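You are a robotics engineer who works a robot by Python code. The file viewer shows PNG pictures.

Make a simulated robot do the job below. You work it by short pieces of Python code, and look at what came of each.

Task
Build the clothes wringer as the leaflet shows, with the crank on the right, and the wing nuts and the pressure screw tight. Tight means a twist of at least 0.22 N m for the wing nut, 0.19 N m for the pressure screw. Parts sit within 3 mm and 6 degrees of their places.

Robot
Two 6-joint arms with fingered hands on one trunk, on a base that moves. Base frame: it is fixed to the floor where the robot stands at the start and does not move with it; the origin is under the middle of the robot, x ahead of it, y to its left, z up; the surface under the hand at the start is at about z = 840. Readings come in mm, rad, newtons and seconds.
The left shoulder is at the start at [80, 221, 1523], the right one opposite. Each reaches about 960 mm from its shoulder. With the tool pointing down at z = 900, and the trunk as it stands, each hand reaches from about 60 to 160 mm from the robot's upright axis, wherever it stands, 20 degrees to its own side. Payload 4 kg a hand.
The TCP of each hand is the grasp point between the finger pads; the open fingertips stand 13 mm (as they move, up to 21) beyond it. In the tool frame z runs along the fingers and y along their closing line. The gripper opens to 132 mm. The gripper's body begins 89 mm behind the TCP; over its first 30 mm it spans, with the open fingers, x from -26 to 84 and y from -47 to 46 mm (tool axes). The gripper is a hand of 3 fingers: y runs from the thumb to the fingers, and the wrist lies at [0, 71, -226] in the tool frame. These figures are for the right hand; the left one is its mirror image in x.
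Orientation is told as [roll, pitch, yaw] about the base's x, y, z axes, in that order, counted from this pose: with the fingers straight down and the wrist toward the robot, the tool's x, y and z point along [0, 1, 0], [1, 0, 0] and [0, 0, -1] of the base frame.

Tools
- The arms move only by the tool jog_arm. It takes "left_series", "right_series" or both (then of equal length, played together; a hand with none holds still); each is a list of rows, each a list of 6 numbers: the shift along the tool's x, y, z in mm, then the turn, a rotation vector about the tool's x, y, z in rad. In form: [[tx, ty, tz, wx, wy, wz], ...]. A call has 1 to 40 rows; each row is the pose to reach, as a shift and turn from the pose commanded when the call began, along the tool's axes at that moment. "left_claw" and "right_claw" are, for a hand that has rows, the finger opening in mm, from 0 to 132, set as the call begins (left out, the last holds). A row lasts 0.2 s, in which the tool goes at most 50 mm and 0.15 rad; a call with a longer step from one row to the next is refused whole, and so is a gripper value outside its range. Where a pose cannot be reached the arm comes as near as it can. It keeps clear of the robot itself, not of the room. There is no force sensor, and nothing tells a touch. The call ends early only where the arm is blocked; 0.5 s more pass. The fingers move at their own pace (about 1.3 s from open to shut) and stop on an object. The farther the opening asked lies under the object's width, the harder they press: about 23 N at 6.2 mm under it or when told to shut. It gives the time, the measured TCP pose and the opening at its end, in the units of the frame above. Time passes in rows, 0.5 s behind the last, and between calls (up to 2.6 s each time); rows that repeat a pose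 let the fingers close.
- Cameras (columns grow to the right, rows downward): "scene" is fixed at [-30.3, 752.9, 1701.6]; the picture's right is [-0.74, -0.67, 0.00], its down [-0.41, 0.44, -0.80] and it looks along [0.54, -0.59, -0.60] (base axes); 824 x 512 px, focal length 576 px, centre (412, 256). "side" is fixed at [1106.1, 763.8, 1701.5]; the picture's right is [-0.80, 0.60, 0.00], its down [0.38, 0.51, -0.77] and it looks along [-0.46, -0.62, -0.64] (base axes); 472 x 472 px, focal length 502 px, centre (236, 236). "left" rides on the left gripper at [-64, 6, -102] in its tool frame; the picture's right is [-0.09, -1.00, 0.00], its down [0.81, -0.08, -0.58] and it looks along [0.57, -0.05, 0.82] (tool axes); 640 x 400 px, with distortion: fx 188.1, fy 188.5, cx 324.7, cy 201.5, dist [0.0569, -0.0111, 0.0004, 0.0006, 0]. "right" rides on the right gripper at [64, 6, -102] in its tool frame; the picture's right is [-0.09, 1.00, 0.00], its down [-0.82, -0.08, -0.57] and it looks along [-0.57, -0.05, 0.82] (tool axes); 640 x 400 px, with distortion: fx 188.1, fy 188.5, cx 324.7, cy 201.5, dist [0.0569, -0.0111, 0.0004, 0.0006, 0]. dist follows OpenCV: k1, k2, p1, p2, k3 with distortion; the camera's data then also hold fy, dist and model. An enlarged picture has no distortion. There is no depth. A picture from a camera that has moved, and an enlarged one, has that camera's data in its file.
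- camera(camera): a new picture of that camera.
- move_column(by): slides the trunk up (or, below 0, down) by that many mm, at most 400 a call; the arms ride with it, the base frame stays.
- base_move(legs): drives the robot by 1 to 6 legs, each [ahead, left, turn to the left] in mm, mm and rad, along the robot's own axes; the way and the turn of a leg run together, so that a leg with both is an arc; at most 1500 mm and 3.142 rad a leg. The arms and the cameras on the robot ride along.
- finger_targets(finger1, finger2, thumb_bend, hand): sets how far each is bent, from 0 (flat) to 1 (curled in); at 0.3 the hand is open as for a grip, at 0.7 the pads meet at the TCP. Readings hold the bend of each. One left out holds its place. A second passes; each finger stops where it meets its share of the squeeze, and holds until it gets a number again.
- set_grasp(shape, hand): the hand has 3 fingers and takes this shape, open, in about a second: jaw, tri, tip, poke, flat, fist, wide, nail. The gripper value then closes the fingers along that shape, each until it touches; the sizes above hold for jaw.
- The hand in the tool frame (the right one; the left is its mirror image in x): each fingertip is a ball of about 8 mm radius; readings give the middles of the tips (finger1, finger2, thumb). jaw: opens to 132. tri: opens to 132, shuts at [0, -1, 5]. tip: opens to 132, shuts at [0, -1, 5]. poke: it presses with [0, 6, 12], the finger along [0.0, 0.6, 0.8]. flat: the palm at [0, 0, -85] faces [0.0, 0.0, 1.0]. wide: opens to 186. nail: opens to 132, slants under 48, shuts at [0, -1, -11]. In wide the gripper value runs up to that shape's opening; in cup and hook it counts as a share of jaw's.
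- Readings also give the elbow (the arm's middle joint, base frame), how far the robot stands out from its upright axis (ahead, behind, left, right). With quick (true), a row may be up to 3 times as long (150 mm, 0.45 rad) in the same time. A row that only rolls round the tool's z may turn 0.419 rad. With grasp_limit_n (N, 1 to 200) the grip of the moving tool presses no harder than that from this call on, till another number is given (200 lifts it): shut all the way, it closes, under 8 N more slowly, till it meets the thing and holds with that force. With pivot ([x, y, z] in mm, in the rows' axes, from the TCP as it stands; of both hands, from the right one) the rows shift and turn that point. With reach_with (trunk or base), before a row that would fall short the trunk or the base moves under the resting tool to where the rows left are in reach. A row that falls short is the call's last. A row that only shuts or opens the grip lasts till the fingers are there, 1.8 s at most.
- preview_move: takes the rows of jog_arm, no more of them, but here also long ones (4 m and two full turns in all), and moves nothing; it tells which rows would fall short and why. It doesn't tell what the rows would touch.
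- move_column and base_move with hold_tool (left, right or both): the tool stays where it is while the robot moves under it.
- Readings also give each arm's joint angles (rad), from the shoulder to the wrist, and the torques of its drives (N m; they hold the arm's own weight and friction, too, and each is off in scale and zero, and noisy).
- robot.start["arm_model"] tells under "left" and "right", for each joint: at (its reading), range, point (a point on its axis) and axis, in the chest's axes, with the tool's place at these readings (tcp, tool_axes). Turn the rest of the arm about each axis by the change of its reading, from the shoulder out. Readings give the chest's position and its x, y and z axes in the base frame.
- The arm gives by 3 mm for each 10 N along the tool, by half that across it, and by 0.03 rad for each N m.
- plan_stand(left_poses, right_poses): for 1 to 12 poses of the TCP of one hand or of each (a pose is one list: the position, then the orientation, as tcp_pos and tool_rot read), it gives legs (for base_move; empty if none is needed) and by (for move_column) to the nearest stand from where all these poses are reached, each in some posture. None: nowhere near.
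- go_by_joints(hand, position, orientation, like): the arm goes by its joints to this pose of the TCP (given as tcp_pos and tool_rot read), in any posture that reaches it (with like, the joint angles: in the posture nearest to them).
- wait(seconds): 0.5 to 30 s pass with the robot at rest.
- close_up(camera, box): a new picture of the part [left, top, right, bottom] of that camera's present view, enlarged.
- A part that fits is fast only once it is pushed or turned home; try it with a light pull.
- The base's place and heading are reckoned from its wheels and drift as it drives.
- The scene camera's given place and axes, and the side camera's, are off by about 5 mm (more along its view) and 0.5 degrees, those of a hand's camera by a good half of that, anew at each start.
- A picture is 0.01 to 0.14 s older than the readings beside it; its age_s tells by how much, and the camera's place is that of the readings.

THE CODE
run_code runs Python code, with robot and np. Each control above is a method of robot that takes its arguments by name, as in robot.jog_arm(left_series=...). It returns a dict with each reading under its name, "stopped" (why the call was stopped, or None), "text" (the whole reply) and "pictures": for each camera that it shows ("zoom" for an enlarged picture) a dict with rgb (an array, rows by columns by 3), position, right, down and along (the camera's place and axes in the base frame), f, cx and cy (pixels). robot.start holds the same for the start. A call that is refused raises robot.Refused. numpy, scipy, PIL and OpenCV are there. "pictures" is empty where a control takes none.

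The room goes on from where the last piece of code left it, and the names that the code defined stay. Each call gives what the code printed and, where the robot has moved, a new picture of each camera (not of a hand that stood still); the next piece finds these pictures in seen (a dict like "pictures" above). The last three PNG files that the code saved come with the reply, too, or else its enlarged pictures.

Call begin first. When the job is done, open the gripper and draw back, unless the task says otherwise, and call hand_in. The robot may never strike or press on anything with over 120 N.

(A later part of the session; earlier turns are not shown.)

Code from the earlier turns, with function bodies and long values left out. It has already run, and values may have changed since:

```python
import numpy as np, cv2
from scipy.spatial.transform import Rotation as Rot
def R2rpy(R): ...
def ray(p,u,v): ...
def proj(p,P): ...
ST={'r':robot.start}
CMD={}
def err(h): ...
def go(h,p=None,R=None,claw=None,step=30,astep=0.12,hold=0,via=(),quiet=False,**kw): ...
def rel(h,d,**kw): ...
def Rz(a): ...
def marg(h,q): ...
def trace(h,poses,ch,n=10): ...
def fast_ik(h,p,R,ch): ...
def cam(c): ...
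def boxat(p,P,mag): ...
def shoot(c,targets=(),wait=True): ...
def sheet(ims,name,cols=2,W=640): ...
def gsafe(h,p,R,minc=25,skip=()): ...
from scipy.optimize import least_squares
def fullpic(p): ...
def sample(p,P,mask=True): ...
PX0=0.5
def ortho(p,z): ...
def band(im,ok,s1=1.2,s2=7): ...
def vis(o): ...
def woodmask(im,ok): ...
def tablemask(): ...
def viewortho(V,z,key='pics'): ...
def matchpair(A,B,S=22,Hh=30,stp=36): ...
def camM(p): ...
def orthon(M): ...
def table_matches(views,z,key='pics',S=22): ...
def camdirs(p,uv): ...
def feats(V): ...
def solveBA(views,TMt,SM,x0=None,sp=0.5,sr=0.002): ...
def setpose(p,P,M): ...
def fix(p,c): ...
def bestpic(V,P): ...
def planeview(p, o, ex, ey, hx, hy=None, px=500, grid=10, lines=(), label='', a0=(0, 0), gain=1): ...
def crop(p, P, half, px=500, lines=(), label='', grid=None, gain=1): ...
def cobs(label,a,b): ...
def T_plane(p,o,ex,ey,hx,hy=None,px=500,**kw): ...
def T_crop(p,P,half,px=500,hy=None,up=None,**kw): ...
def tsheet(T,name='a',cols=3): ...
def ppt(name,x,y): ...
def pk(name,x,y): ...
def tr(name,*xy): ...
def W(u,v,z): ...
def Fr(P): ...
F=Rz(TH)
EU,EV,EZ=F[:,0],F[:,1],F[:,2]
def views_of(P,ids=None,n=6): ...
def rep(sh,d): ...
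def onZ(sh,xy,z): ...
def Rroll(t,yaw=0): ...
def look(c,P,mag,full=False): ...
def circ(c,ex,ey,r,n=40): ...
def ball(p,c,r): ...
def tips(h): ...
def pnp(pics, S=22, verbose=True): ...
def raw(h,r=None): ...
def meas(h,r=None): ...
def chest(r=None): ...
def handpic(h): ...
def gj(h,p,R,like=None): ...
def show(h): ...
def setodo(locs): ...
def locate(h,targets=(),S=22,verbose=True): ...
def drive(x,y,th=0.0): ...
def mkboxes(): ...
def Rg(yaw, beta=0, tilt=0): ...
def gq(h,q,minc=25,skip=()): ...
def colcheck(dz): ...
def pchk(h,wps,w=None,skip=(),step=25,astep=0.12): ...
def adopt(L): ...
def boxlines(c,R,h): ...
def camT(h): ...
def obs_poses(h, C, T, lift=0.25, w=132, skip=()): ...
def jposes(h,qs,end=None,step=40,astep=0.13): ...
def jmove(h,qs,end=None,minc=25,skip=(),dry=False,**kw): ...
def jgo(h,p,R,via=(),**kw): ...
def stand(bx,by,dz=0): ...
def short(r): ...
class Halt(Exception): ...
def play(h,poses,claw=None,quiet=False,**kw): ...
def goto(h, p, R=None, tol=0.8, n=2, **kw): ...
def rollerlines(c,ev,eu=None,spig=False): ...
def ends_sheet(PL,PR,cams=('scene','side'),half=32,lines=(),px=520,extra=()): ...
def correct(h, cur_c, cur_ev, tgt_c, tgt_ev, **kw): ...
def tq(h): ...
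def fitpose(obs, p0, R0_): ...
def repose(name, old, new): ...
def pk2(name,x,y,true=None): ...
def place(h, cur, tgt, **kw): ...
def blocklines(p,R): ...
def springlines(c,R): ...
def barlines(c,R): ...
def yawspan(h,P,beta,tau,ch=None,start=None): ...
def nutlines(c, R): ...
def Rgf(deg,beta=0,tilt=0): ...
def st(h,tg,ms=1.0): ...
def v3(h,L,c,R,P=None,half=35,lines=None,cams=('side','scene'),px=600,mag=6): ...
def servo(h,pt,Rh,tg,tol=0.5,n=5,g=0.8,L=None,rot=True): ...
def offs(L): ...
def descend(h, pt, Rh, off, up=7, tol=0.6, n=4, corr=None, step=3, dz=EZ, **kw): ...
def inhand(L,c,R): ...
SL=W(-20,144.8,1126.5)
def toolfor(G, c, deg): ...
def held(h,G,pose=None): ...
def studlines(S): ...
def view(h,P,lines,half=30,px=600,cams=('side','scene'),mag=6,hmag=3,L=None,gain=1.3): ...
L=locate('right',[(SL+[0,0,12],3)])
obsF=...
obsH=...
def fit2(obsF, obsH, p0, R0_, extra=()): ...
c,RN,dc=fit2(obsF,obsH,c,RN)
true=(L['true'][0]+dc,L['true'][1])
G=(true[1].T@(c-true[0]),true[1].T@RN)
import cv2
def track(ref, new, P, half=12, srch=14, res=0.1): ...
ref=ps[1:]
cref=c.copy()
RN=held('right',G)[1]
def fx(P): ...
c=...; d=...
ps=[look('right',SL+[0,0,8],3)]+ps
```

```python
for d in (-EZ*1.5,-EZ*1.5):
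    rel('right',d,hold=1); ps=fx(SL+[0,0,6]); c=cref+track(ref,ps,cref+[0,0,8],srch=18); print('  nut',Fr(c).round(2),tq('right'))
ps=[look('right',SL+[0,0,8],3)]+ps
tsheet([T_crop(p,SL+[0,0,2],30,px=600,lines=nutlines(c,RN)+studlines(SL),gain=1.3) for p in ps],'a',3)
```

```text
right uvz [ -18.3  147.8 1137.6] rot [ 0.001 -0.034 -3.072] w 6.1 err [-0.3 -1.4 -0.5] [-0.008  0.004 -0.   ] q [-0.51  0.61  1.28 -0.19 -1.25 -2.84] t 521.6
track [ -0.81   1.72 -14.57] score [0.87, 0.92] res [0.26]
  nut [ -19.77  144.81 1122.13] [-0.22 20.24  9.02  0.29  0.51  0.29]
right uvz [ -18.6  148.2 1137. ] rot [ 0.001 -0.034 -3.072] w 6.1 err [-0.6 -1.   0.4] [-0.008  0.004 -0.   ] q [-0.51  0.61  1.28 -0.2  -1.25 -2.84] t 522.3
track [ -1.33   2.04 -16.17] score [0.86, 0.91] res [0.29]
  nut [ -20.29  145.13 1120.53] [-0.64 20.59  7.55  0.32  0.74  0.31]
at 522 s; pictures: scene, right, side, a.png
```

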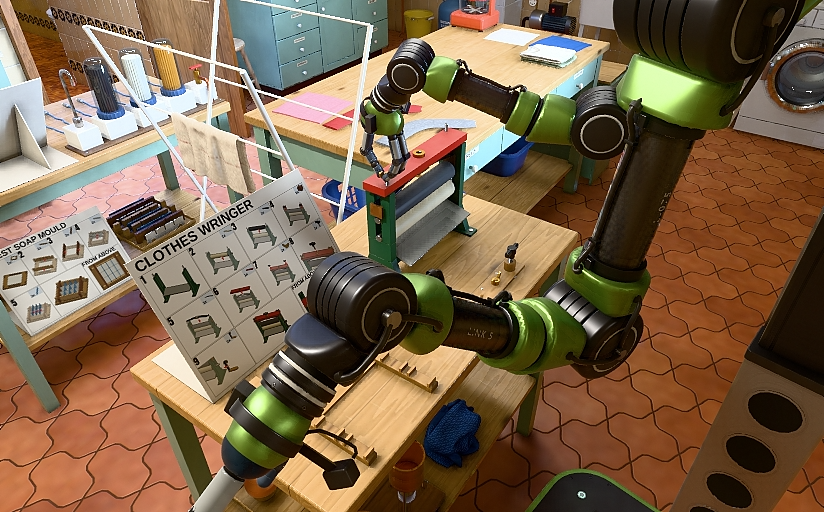

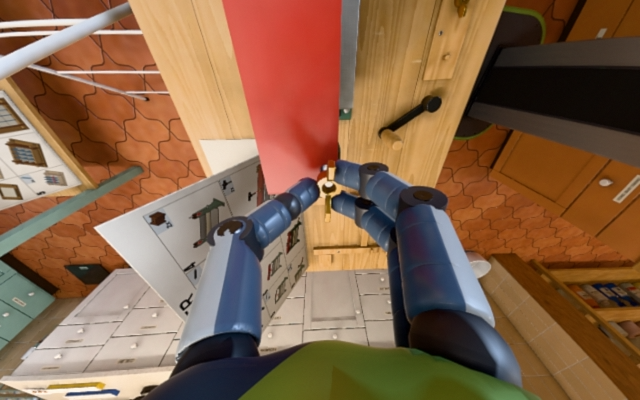

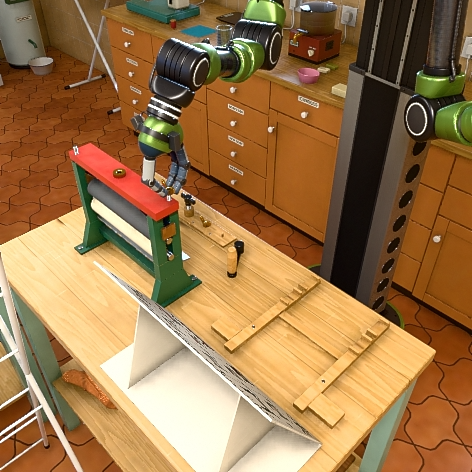

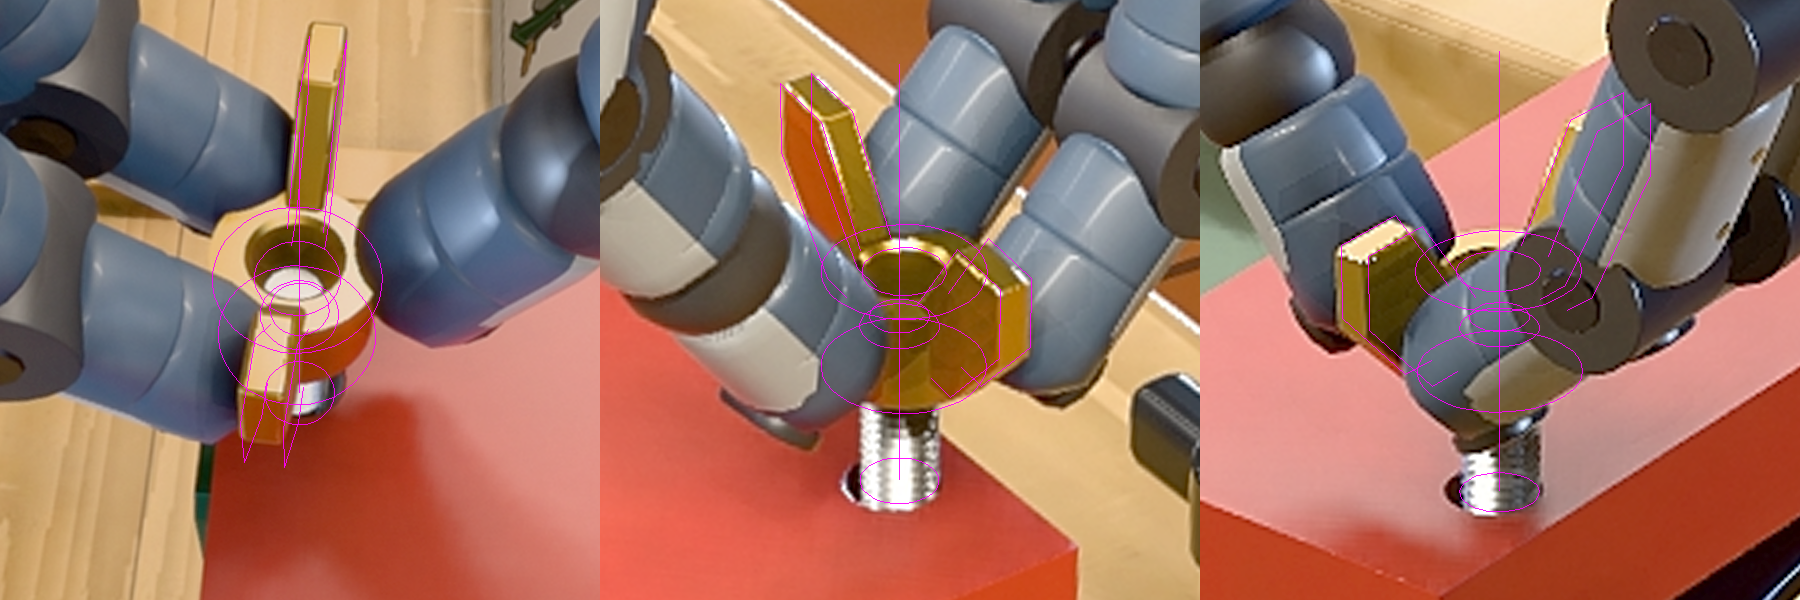

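```python
ref=ps[1:]; cref=c.copy(); zc=CMD['right'][0][2]
for i in range(6):
    rel('right',-EZ*1.5,hold=1); ps=fx(SL+[0,0,0]); c=cref+track(ref,ps,cref+[0,0,8],srch=14); lag=(c[2]-cref[2])-(CMD['right'][0][2]-zc); print('  nut',Fr(c).round(2),'lag',lag.round(1),tq('right'))
    if lag>1.2: break
ps=[look('right',SL+[0,0,0],3)]+ps
tsheet([T_crop(p,SL+[0,0,-4],30,px=600,lines=nutlines(c,RN)+studlines(SL),gain=1.3) for p in ps],'a',3)
```

```text
right uvz [ -18.2  147.8 1134.8] rot [ 0.001 -0.034 -3.072] w 6.1 err [-0.2 -1.4 -0.3] [-0.008  0.004 -0.   ] q [-0.51  0.61  1.28 -0.2  -1.25 -2.84] t 522.9
track [-0.11 -0.17 -1.55] score [0.98, 0.99] res [0.04]
  nut [ -20.39  144.96 1118.98] lag -0.1 [-0.08 19.64  7.91  0.4   0.55  0.27]
right uvz [ -18.   147.3 1133.8] rot [ 0.001 -0.032 -3.072] w 6.1 err [-0.  -1.8  0.2] [-0.007  0.002 -0.   ] q [-0.51  0.61  1.28 -0.2  -1.24 -2.84] t 523.4
track [-0.13 -0.24 -2.58] score [0.97, 0.99] res [0.17]
  nut [ -20.41  144.89 1117.94] lag 0.4 [ 0.16 19.56  8.1   0.25  0.39  0.21]
right uvz [ -18.6  147.5 1132.2] rot [ 0.001 -0.034 -3.072] w 6.1 err [-0.6 -1.7  0.1] [-0.008  0.004 -0.   ] q [-0.51  0.61  1.27 -0.2  -1.24 -2.84] t 524.3
track [ 0.04 -0.33 -4.92] score [0.93, 0.98] res [0.11]
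  nut [ -20.24  144.8  1115.61] lag -0.4 [ 0.   20.71  8.66  0.27  0.61  0.25]
right uvz [ -18.7  147.7 1131.9] rot [ 0.001 -0.034 -3.072] w 6.1 err [-0.7 -1.5  1.3] [-0.008  0.004 -0.   ] q [-0.51  0.61  1.27 -0.2  -1.24 -2.84] t 524.8
track [ 0.02 -0.16 -5.01] score [0.92, 0.98] res [0.04]
  nut [ -20.27  144.96 1115.51] lag 1.0 [-2.07 20.02  7.8   0.61  0.8   0.38]
right uvz [ -18.2  147.4 1129.8] rot [ 0.001 -0.034 -3.072] w 6.1 err [-0.2 -1.8  0.7] [-0.008  0.004 -0.   ] q [-0.51  0.6   1.27 -0.2  -1.23 -2.84] t 525.4
track [-0.18 -0.16 -6.65] score [0.82, 0.94] res [0.19]
  nut [ -20.47  144.97 1113.87] lag 0.8 [-0.02 19.06  8.31  0.54  0.48  0.29]
right uvz [ -18.7  147.4 1127.4] rot [ 0.001 -0.034 -3.072] w 6.1 err [-0.7 -1.8 -0.2] [-0.008  0.004 -0.   ] q [-0.51  0.6   1.26 -0.2  -1.23 -2.83] t 525.9
track [-0.07 -0.33 -8.79] score [0.63, 0.91] res [0.15]
  nut [ -20.35  144.8  1111.74] lag 0.2 [-2.11 19.63  7.93  0.61  0.57  0.39]
at 526 s; pictures: scene, right, side, a.png
```

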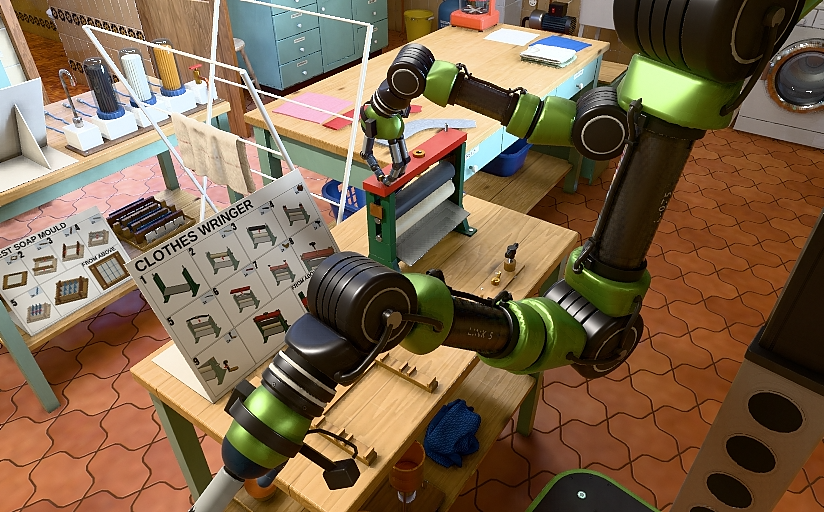

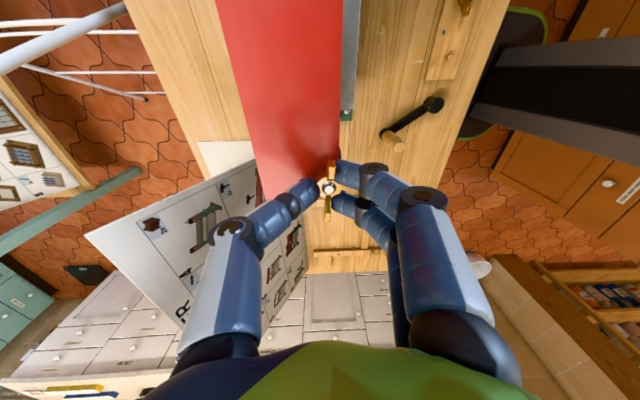

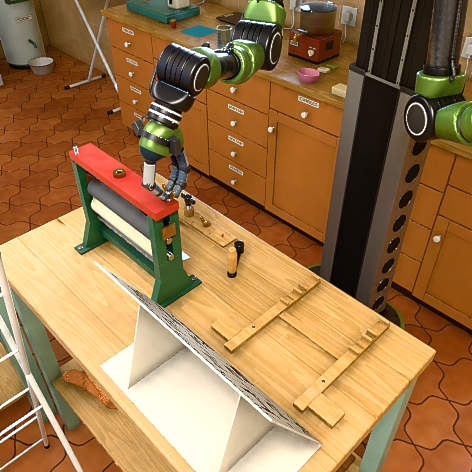

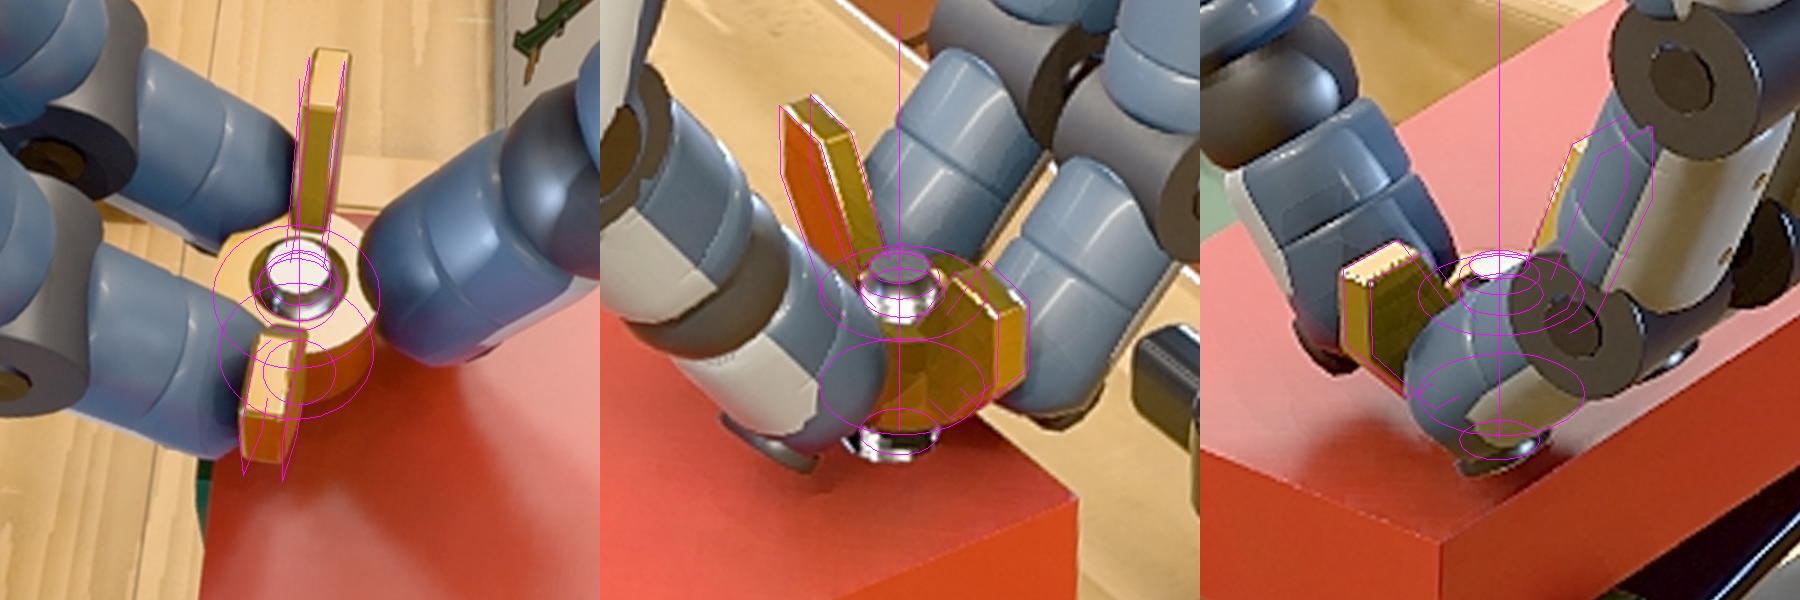

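```python
ref=ps[1:]; cref=c.copy(); zc=CMD['right'][0][2]
for i in range(6):
    rel('right',-EZ*1.0+(-EV*0.4+EU*0.2 if i==0 else 0),hold=1); ps=fx(SL+[0,0,-4]); c=cref+track(ref,ps,cref+[0,0,12],srch=10); lag=(c[2]-cref[2])-(CMD['right'][0][2]-zc); print('  nut',Fr(c).round(2),'lag',lag.round(1),tq('right'))
    if lag>1.5: break
ps=[look('right',SL+[0,0,-4],3)]+ps
tsheet([T_crop(p,SL+[0,0,-7],30,px=600,lines=nutlines(c,RN)+studlines(SL),gain=1.3) for p in ps],'a',3)
```

```text
right uvz [ -17.6  147.6 1127.9] rot [ 0.002 -0.034 -3.072] w 6.6 err [ 0.2 -1.2  1.3] [-0.009  0.004 -0.   ] q [-0.51  0.6   1.26 -0.2  -1.23 -2.83] t 526.4
track [ 0.   -0.34 -0.82] score [0.92, 0.93] res [0.02]
  nut [ -20.35  144.46 1110.92] lag 0.2 [-1.31 20.7   7.62  0.64  0.69  0.41]
right uvz [ -17.5  147.6 1127.8] rot [ 0.001 -0.034 -3.072] w 6.7 err [ 0.3 -1.2  2.2] [-0.008  0.004 -0.   ] q [-0.51  0.6   1.26 -0.2  -1.23 -2.83] t 526.9
track [ 0.   -0.34 -0.93] score [0.91, 0.93] res [0.02]
  nut [ -20.35  144.46 1110.8 ] lag 1.1 [-0.2  19.62  7.7   0.61  0.8   0.27]
right uvz [ -17.6  147.6 1127.5] rot [ 0.001 -0.032 -3.072] w 6.7 err [ 0.2 -1.2  2.9] [-0.007  0.002 -0.   ] q [-0.51  0.6   1.26 -0.2  -1.22 -2.83] t 527.4
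track [ 0.   -0.34 -0.93] score [0.9, 0.91] res [0.02]
  nut [ -20.35  144.46 1110.8 ] lag 2.1 [-2.01 18.08  6.64  0.7   0.58  0.45]
at 527 s; pictures: scene, side, a.png
```

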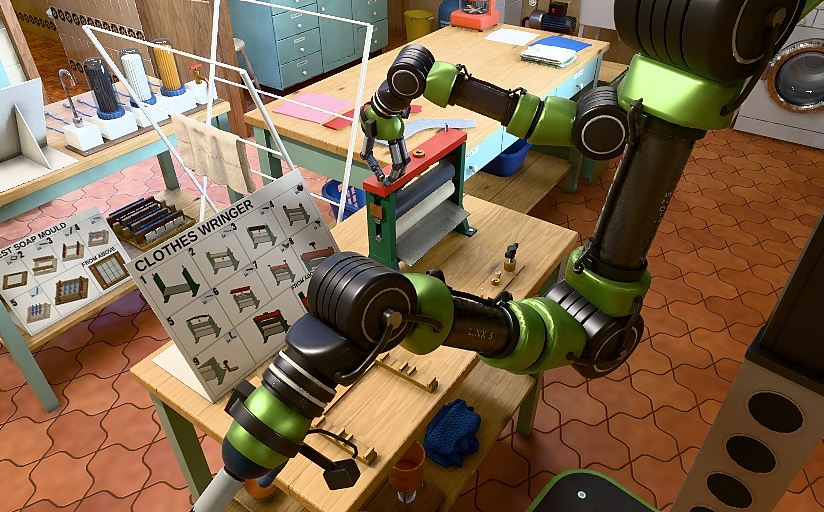

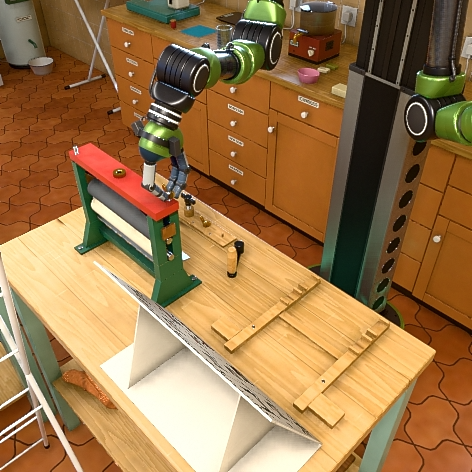

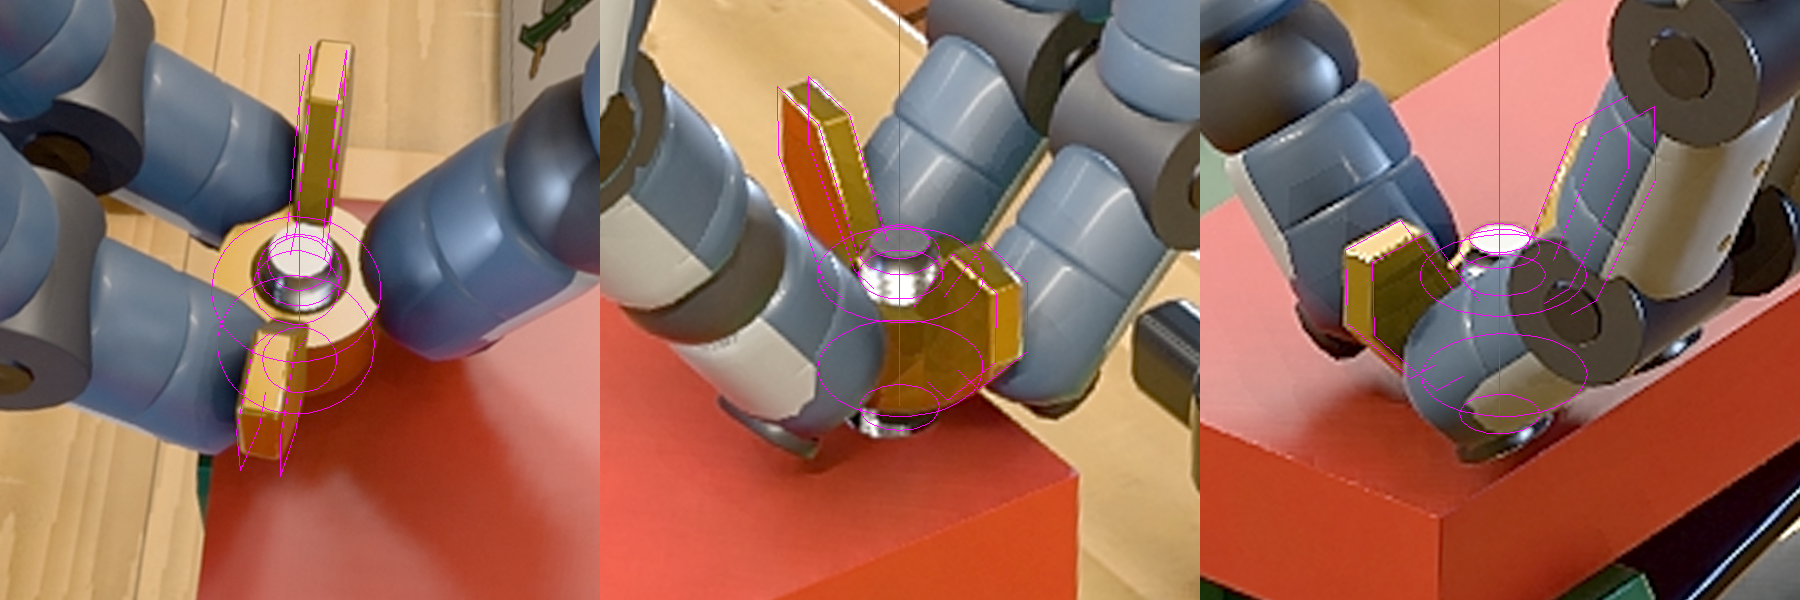

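```python
def turn(h,a,deg,dz=0,astep=0.12,**kw):
    p,R=CMD[h]; n=int(np.ceil(abs(np.radians(deg))/astep)); poses=[]
    for i in range(1,n+1):
        Q=Rz(np.radians(deg)*i/n); poses.append((a+Q@(p-a)+EZ*dz*i/n,Q@R))
    return play(h,poses+[poses[-1]],**kw)
aL=CMD['right'][0]+CMD['right'][1]@G[0]
turn('right',aL,-50,0,astep=0.1,grasp_limit_n=10); print(tq('right'),ST['r']['right_fingertips'])
turn('right',aL,-50,0,astep=0.1); print(tq('right'),ST['r']['right_fingertips'])
c=SL.copy(); c[2]=1110.5; RN=held('right',G)[1]
ps=view('right',SL+[0,0,-7],nutlines(c,RN)+studlines(SL))
```

```text
right uvz [ -18.2  145.  1125.2] rot [-0.003 -0.032  2.347] w 7.7 err [ 0.2 -2.3  0.6] [-0.001  0.004  0.008] q [-0.57  0.72  1.06 -0.62 -1.52 -1.96] t 529.7
[-3.07 21.34  7.21  0.78  0.53  0.59] [[11.6, 11.1, 5.1], [-12.0, 7.8, 3.6], [-0.3, -11.4, 4.3]]
right uvz [ -18.4  146.4 1125.7] rot [-0.005 -0.022  1.47 ] w 7.6 err [ 1.4 -0.4  1.1] [-0.008  0.002  0.004] q [-0.56  0.96  0.6  -0.61 -1.87 -1.13] t 531.9
[-2.63 23.56  7.15  1.13  0.43  0.38] [[11.8, 9.6, 4.9], [-12.0, 7.8, 3.6], [0.2, -13.2, 3.2]]
at 532 s; pictures: scene, right, side, a.png
```

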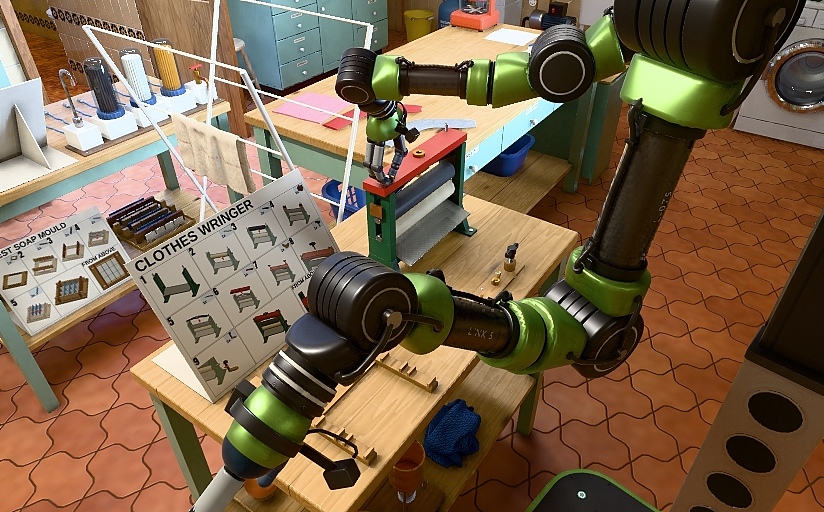

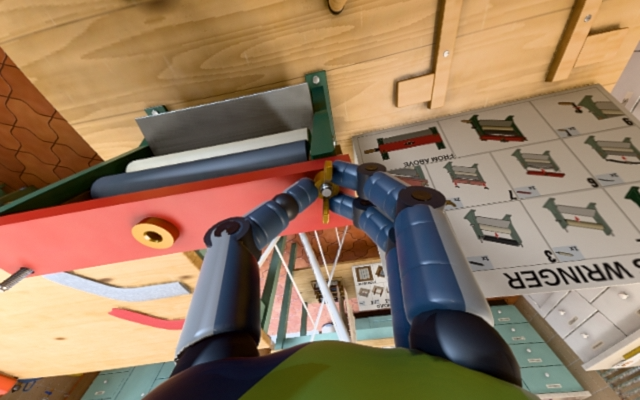

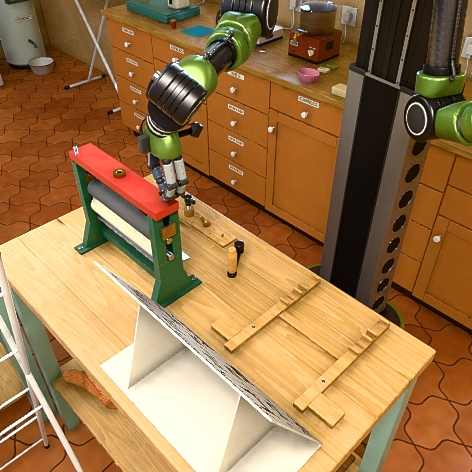

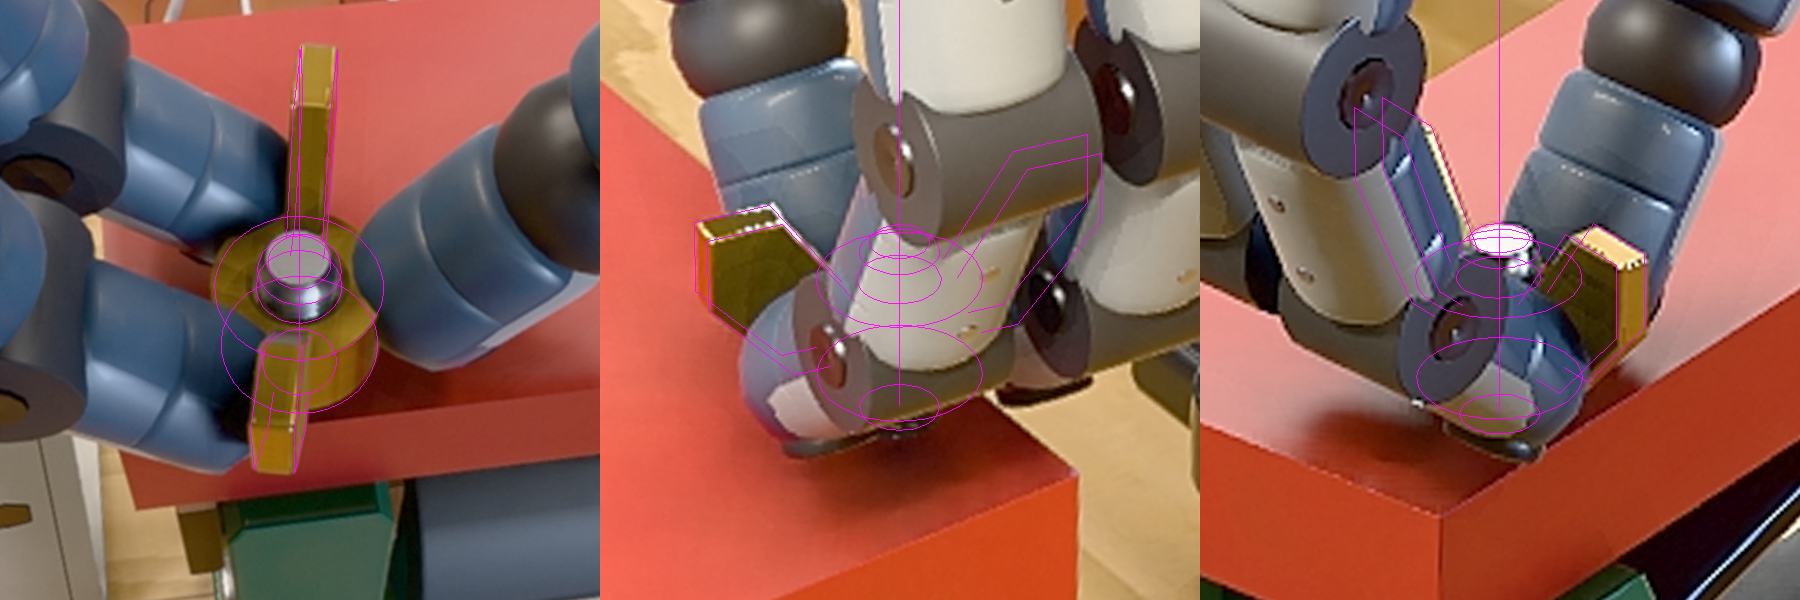

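```python
ref=ps[1:]
rel('right',[0,0,4.5],step=1.5,hold=1); print(tq('right'),ST['r']['right_fingertips'])
ps=view('right',SL+[0,0,-7],nutlines(c,RN)+studlines(SL))
```

```text
right uvz [ -20.4  145.  1127.4] rot [-0.002 -0.022  1.473] w 7.3 err [-0.6 -1.8 -1.7] [-0.007  0.005  0.007] q [-0.56  0.96  0.61 -0.61 -1.88 -1.14] t 532.8
[-1.94 27.06  9.87  0.27  0.03  0.26] [[11.8, 9.6, 4.9], [-12.0, 7.6, 5.4], [0.2, -13.2, 3.2]]
at 533 s; pictures: scene, side, a.png
```

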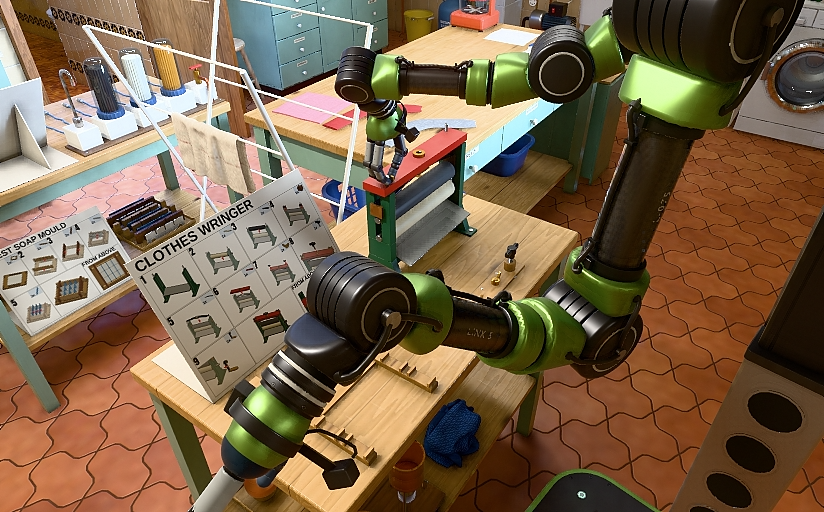

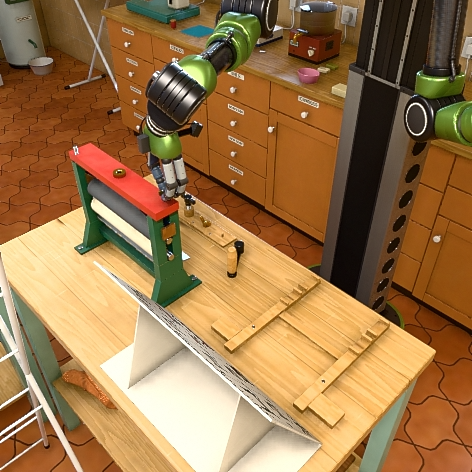

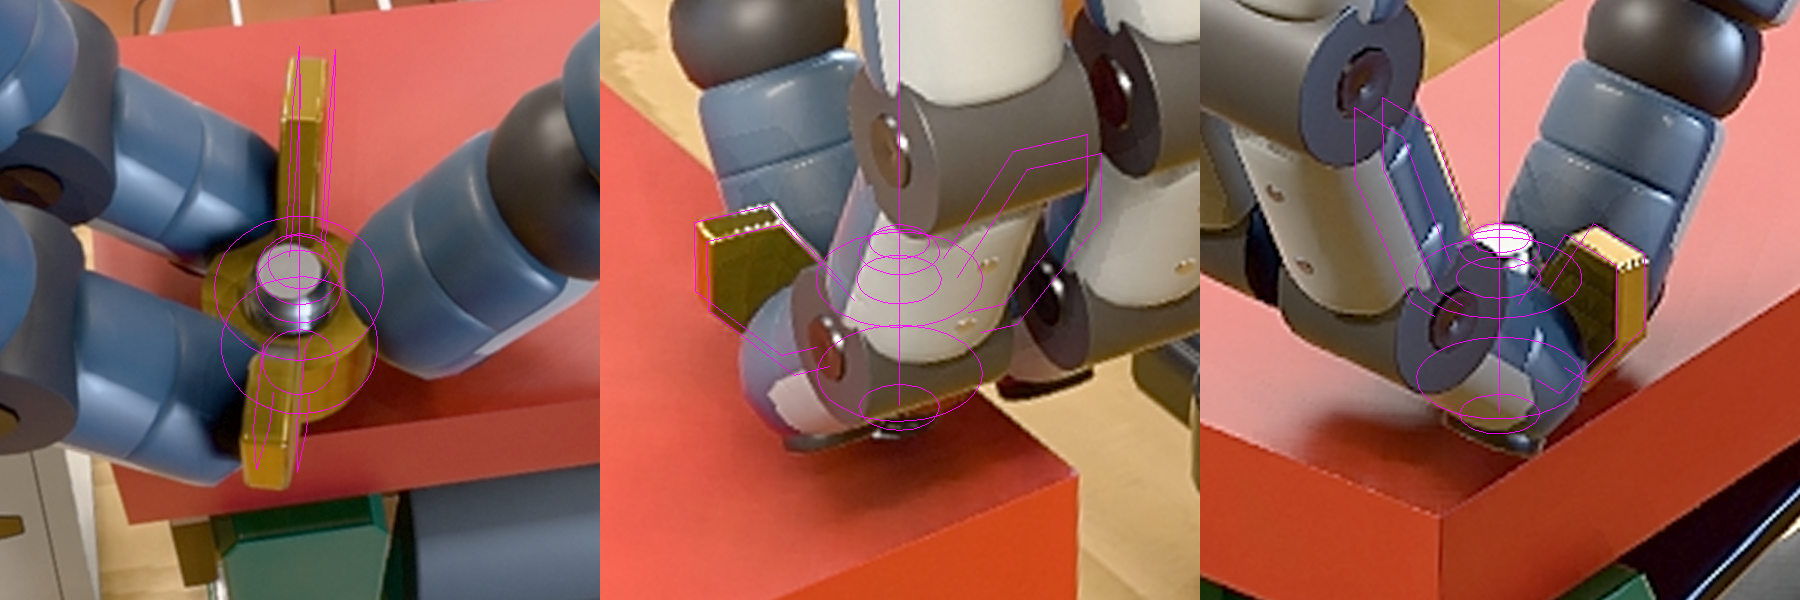

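```python
rel('right',[0,0,-2],hold=1,quiet=True)
go('right',None,None,claw=30,hold=2,grasp_limit_n=200); rel('right',[0,0,45],step=8)
Rc=Rgf(160); TB=np.array([-0.5,-57.5,4.0])
pt=SL+[0,0,25]-Rc@TB+EU*20
print(pchk('right',[(pt,Rc)],w=95))
go('right',pt,Rc,claw=95,step=20,hold=2); print(ST['r']['right_fingertips'],tq('right'))
p,R=meas('right'); tb=p+R@TB
ps=[look('right',SL+[0,0,10],2)]+[look(k,SL+[0,0,10]+EU*10,6) for k in('side','scene')]
tsheet([T_crop(q,SL+[0,0,10]+EU*10,45,px=600,lines=nutlines(c,RN)+studlines(SL)+[ball(q,tb,8.7)],gain=1.3) for q in ps],'a',3)
```

```text
right uvz [ -19.6  145.8 1127.4] rot [-0.004 -0.024  1.473] w 30.7 err [ 0.2 -0.9  0.3] [-0.005  0.003  0.007] q [-0.56  0.95  0.62 -0.6  -1.88 -1.14] t 535.5
right uvz [ -19.3  145.4 1172.1] rot [-0.006 -0.025  1.465] w 30.7 err [ 0.5 -1.4 -0. ] [-0.005  0.001 -0.002] q [-0.56  0.94  0.78 -0.64 -2.   -1.22] t 537.1
pchk right ik 0.0 margin 0.06 clear (18, 'finger', 'studL') q [-0.6   0.58  1.38 -0.49 -1.45 -2.4 ]
(np.True_, 18)
right uvz [ -53.4  162.7 1157.3] rot [ 0.003 -0.002  2.794] w 94.7 err [ 0.8 -1.3  1.8] [-0.002  0.003  0.001] q [-0.6   0.57  1.4  -0.49 -1.46 -2.4 ] t 540.0
[[11.5, 54.6, 5.3], [-11.5, 54.9, 4.8], [0.0, -56.0, 4.3]] [ 0.46 18.47  7.64  0.01  0.39  0.1 ]
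at 540 s; pictures: scene, right, side, a.png
```

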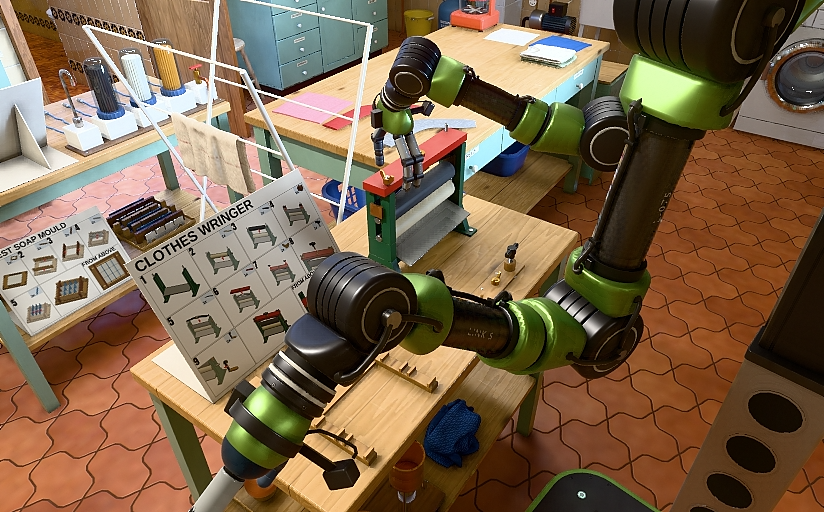

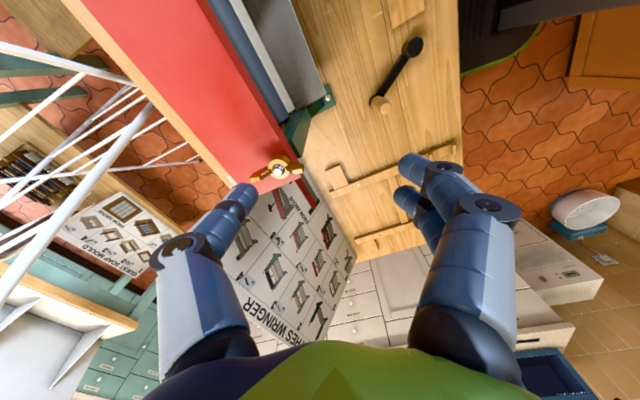

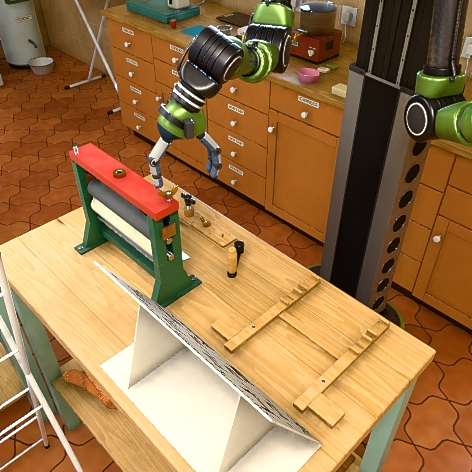

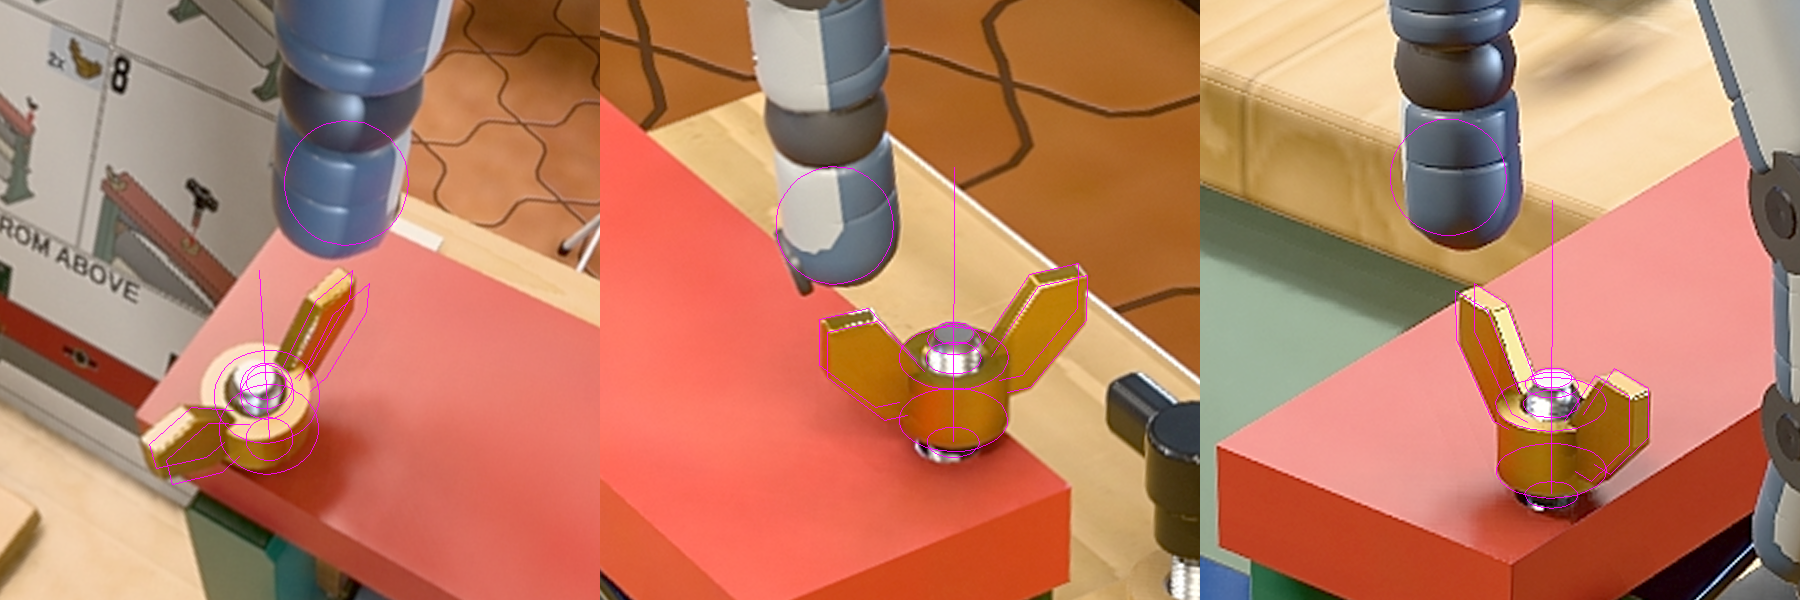

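```python
tb_true,r_=tr('a',(841,229),(1464,191)); print(Fr(tb_true),r_, 'vs CMD',F.T@(tb_true-(CMD['right'][0]+CMD['right'][1]@TB)),'vs meas',F.T@(tb_true-tb))
from scipy.ndimage import map_coordinates, gaussian_filter
def edgescore(p,segs,g=None):
    # segs: (n,2,3) world segments -> mean colour step across them
    t=np.linspace(0.1,0.9,8)[None,:,None]; X=segs[:,:1]+(segs[:,1:]-segs[:,:1])*t; uv=np.array(proj(p,X.reshape(-1,3))).reshape(len(segs),8,2)
    d=uv[:,-1]-uv[:,0]; ln=np.linalg.norm(d,axis=1,keepdims=True)+1e-9; n=np.stack([-d[:,1],d[:,0]],1)/ln
    im=p['_g']; s=0
    A=(uv+n[:,None]*1.0).reshape(-1,2); B=(uv-n[:,None]*1.0).reshape(-1,2)
    D=np.stack([map_coordinates(im[...,k],[A[:,1],A[:,0]],order=1)-map_coordinates(im[...,k],[B[:,1],B[:,0]],order=1) for k in range(3)],1)
    return (np.minimum(np.linalg.norm(D,axis=1),70).reshape(len(segs),8).mean(1)*ln[:,0]).sum()/ln.sum()
WING=[]
for s_ in(1,-1):
    for t_ in(1.8,-1.8):
        pts=[(t_,s_*a,b) for a,b in((12,4.1),(21,14.3),(21,22.6),(13,22.6),(7.5,14.5))]; WING+=[(pts[i],pts[i+1]) for i in range(4)]
    WING+=[((1.8,s_*21,22.6),(-1.8,s_*21,22.6))]
WING=np.array(WING,float)
def RW(a): return F@Rz(np.radians(a-90))   # wings (model y) at frame angle a
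def nutfit(S,ps,a0=None,z0=1108.5,da=90,dz=3,model=None):
    model=WING if model is None else model
    for p in ps:
        if '_g' not in p: p['_g']=gaussian_filter(p['rgb'].astype(float),(0.6,0.6,0))
    f=lambda a,z: sum(edgescore(p,np.array([S[0],S[1],z])+model@RW(a).T) for p in ps)
    a0=0 if a0 is None else a0
    best=max(((f(a,z),a,z) for a in np.arange(a0-da,a0+da,2.) for z in np.arange(z0-dz,z0+dz+0.01,0.5)))
    best=max(((f(a,z),a,z) for a in np.arange(best[1]-2,best[1]+2.1,0.5) for z in np.arange(best[2]-0.5,best[2]+0.51,0.05)))
    print('nutfit angle',best[1].round(1),'z',best[2].round(2),'score',best[0].round(1)); return best[1],best[2]
import time; t0=time.time(); a,z=nutfit(SL,ps[1:]); print(time.time()-t0, ps[1]['rgb'].shape)
```

```text
[  -1.142  142.272 1151.111] [0.1, 0.1] vs CMD [-1.142 -2.528 -0.389] vs meas [-1.917 -1.29  -2.073]
nutfit angle -13.5 z 1110.35 score 94.8
2.1877834796905518 (472, 472, 3)
at 540 s; pictures: none, as the robot has not moved
```

```python
_es=edgescore
def edgescore(p,segs):
    q=dict(p); q['cx']=p['cx']-PX0; q['cy']=p['cy']-PX0; return _es(q,segs)
TBo=tb_true-CMD['right'][0]   # thumb ball from the commanded TCP, world axes
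CIR=dict(phi=62.)
def cpos(S,phi,rho,z): 
    b=S+rho*(EU*np.cos(np.radians(phi))+EV*np.sin(np.radians(phi))); b[2]=z; return b-TBo
def circle(h,S,ddeg,rho,z,stepdeg=20,hold=1,quiet=True):
    n=int(np.ceil(abs(ddeg)/stepdeg)); R=CMD[h][1]; poses=[(cpos(S,CIR['phi']+ddeg*i/n,rho,z),R) for i in range(1,n+1)]; CIR['phi']+=ddeg
    return play(h,poses+[poses[-1]]*hold,quiet=quiet)
def chk(S,z0,a0=None,da=90,dz=2,draw=True,h='right',rho=19.5,zb=1126):
    P=S.copy(); P[2]=z0+12; ps=fx(P); a,z=nutfit(S,ps,a0,z0,da,dz)
    if draw:
        c=S.copy(); c[2]=z; ps=[look(h,P,2)]+ps; b=CMD[h][0]+TBo
        tsheet([T_crop(q,P,36,px=600,lines=nutlines(c,RW(a))+[ball(q,b,8.7)],gain=1.3) for q in ps],'a',3)
    return a,z
go('right',cpos(SL,62,19.5,1150),step=10); go('right',cpos(SL,62,19.5,1126),step=6,hold=1); print(tq('right'))
circle('right',SL,-135,19.5,1126,stepdeg=15,quiet=False); print(tq('right'),CIR)
a,z=chk(SL,1110,CIR['phi']-30)
```

```text
right uvz [ -64.9  182.6 1156.1] rot [ 0.003 -0.002  2.794] w 94.7 err [-1.  -1.2  1.7] [-0.002  0.003  0.001] q [-0.64  0.57  1.4  -0.51 -1.48 -2.37] t 541.1
right uvz [ -64.3  183.7 1132. ] rot [ 0.003 -0.002  2.794] w 94.7 err [-0.4 -0.   1.6] [-0.002  0.003  0.001] q [-0.64  0.55  1.36 -0.51 -1.43 -2.34] t 542.6
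[ 0.26 17.77  8.15 -0.08  0.05  0.04]
right uvz [ -67.   146.1 1130.7] rot [ 0.003 -0.     2.794] w 96.4 err [ 0.3 -1.8  0.3] [-0.003  0.001  0.001] q [-0.59  0.5   1.44 -0.48 -1.43 -2.4 ] t 545.1
[-0.2  16.57  6.96  0.14 -0.41  0.13] {'phi': -73.0}
nutfit angle -95.5 z 1109.65 score 90.1
at 545 s; pictures: scene, right, side, a.png
```

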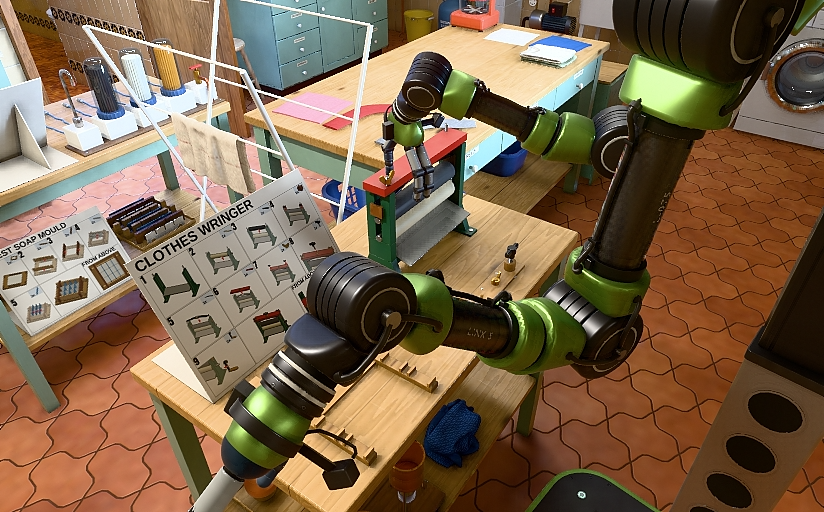

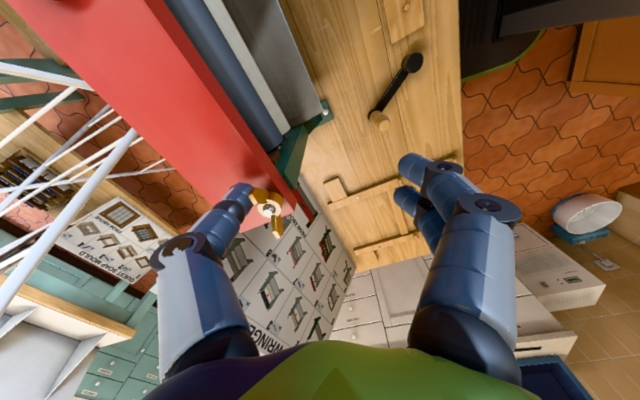

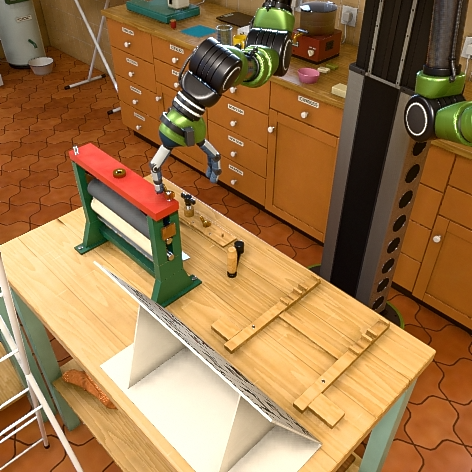

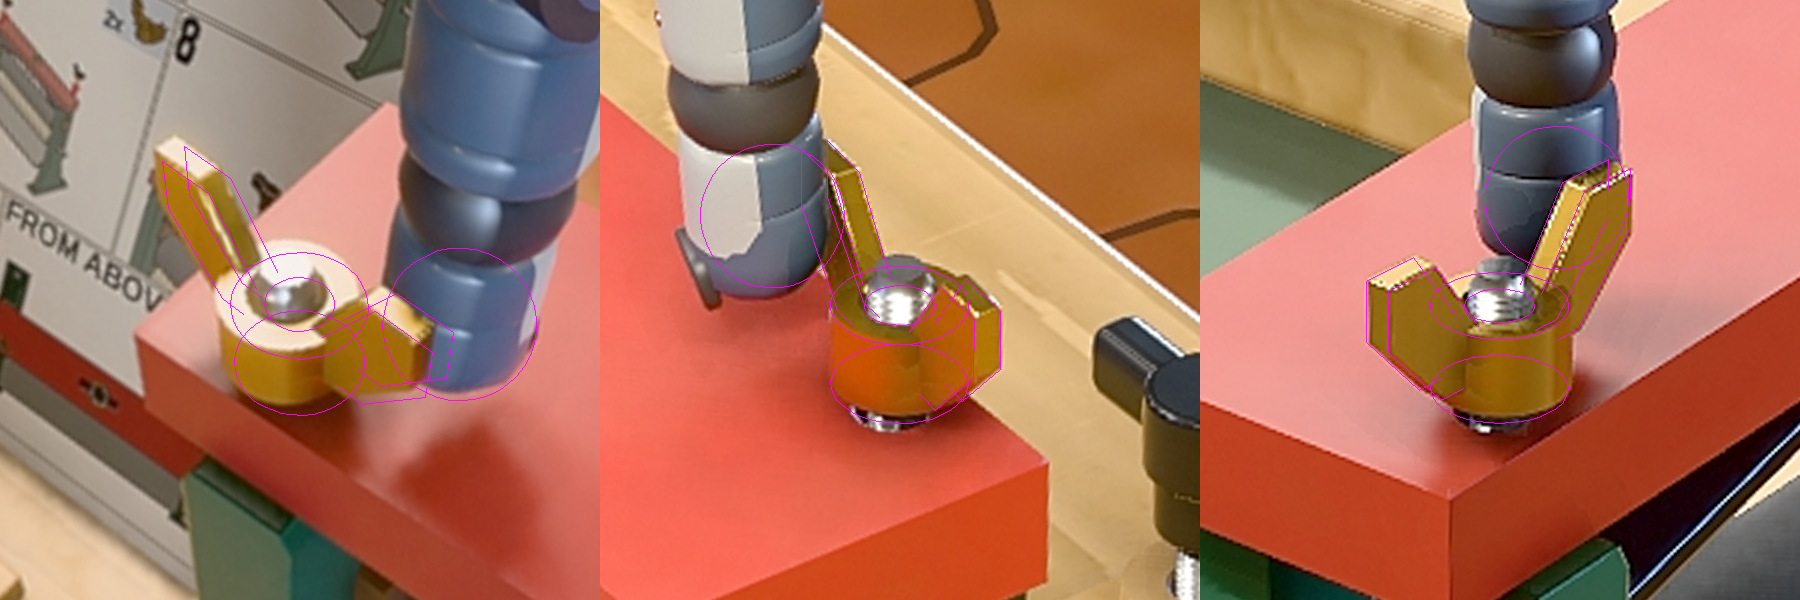

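```python
LOG=[]
for i in range(4):
    circle('right',SL,-90,19.5,1126,stepdeg=15); T0=tq('right'); a,z=chk(SL,z-0.3,CIR['phi']-27,da=30,dz=1,draw=(i==3)); LOG.append((CIR['phi'],a,z)); print(CIR,'lead',CIR['phi']-a,T0,ST['r']['right_width'],(F.T@err('right')[0]).round(1))
    if CIR['phi']-a<12 or z<1107: break
```

```text
nutfit angle -191.5 z 1109.5 score 94.0
{'phi': -163.0} lead 28.5 [-1.34 17.53  8.58  0.41  0.31  0.28] 92.8 [-1.4 -1.4  0.2]
nutfit angle -285.0 z 1109.15 score 90.9
{'phi': -253.0} lead 32.0 [ 0.68 19.33  8.45 -0.38  0.68  0.15] 94.3 [-2.4 -0.5  0.9]
nutfit angle -371.5 z 1108.95 score 73.8
{'phi': -343.0} lead 28.5 [ 1.51 18.5   8.29 -0.56  0.01 -0.01] 95.5 [-0.9 -0.1  0.9]
nutfit angle -460.5 z 1108.45 score 95.9
{'phi': -433.0} lead 27.5 [ 0.45 17.9   7.61 -0.08 -0.32  0.02] 94.7 [-1.3 -0.9  0.6]
at 553 s; pictures: scene, side, a.png
```

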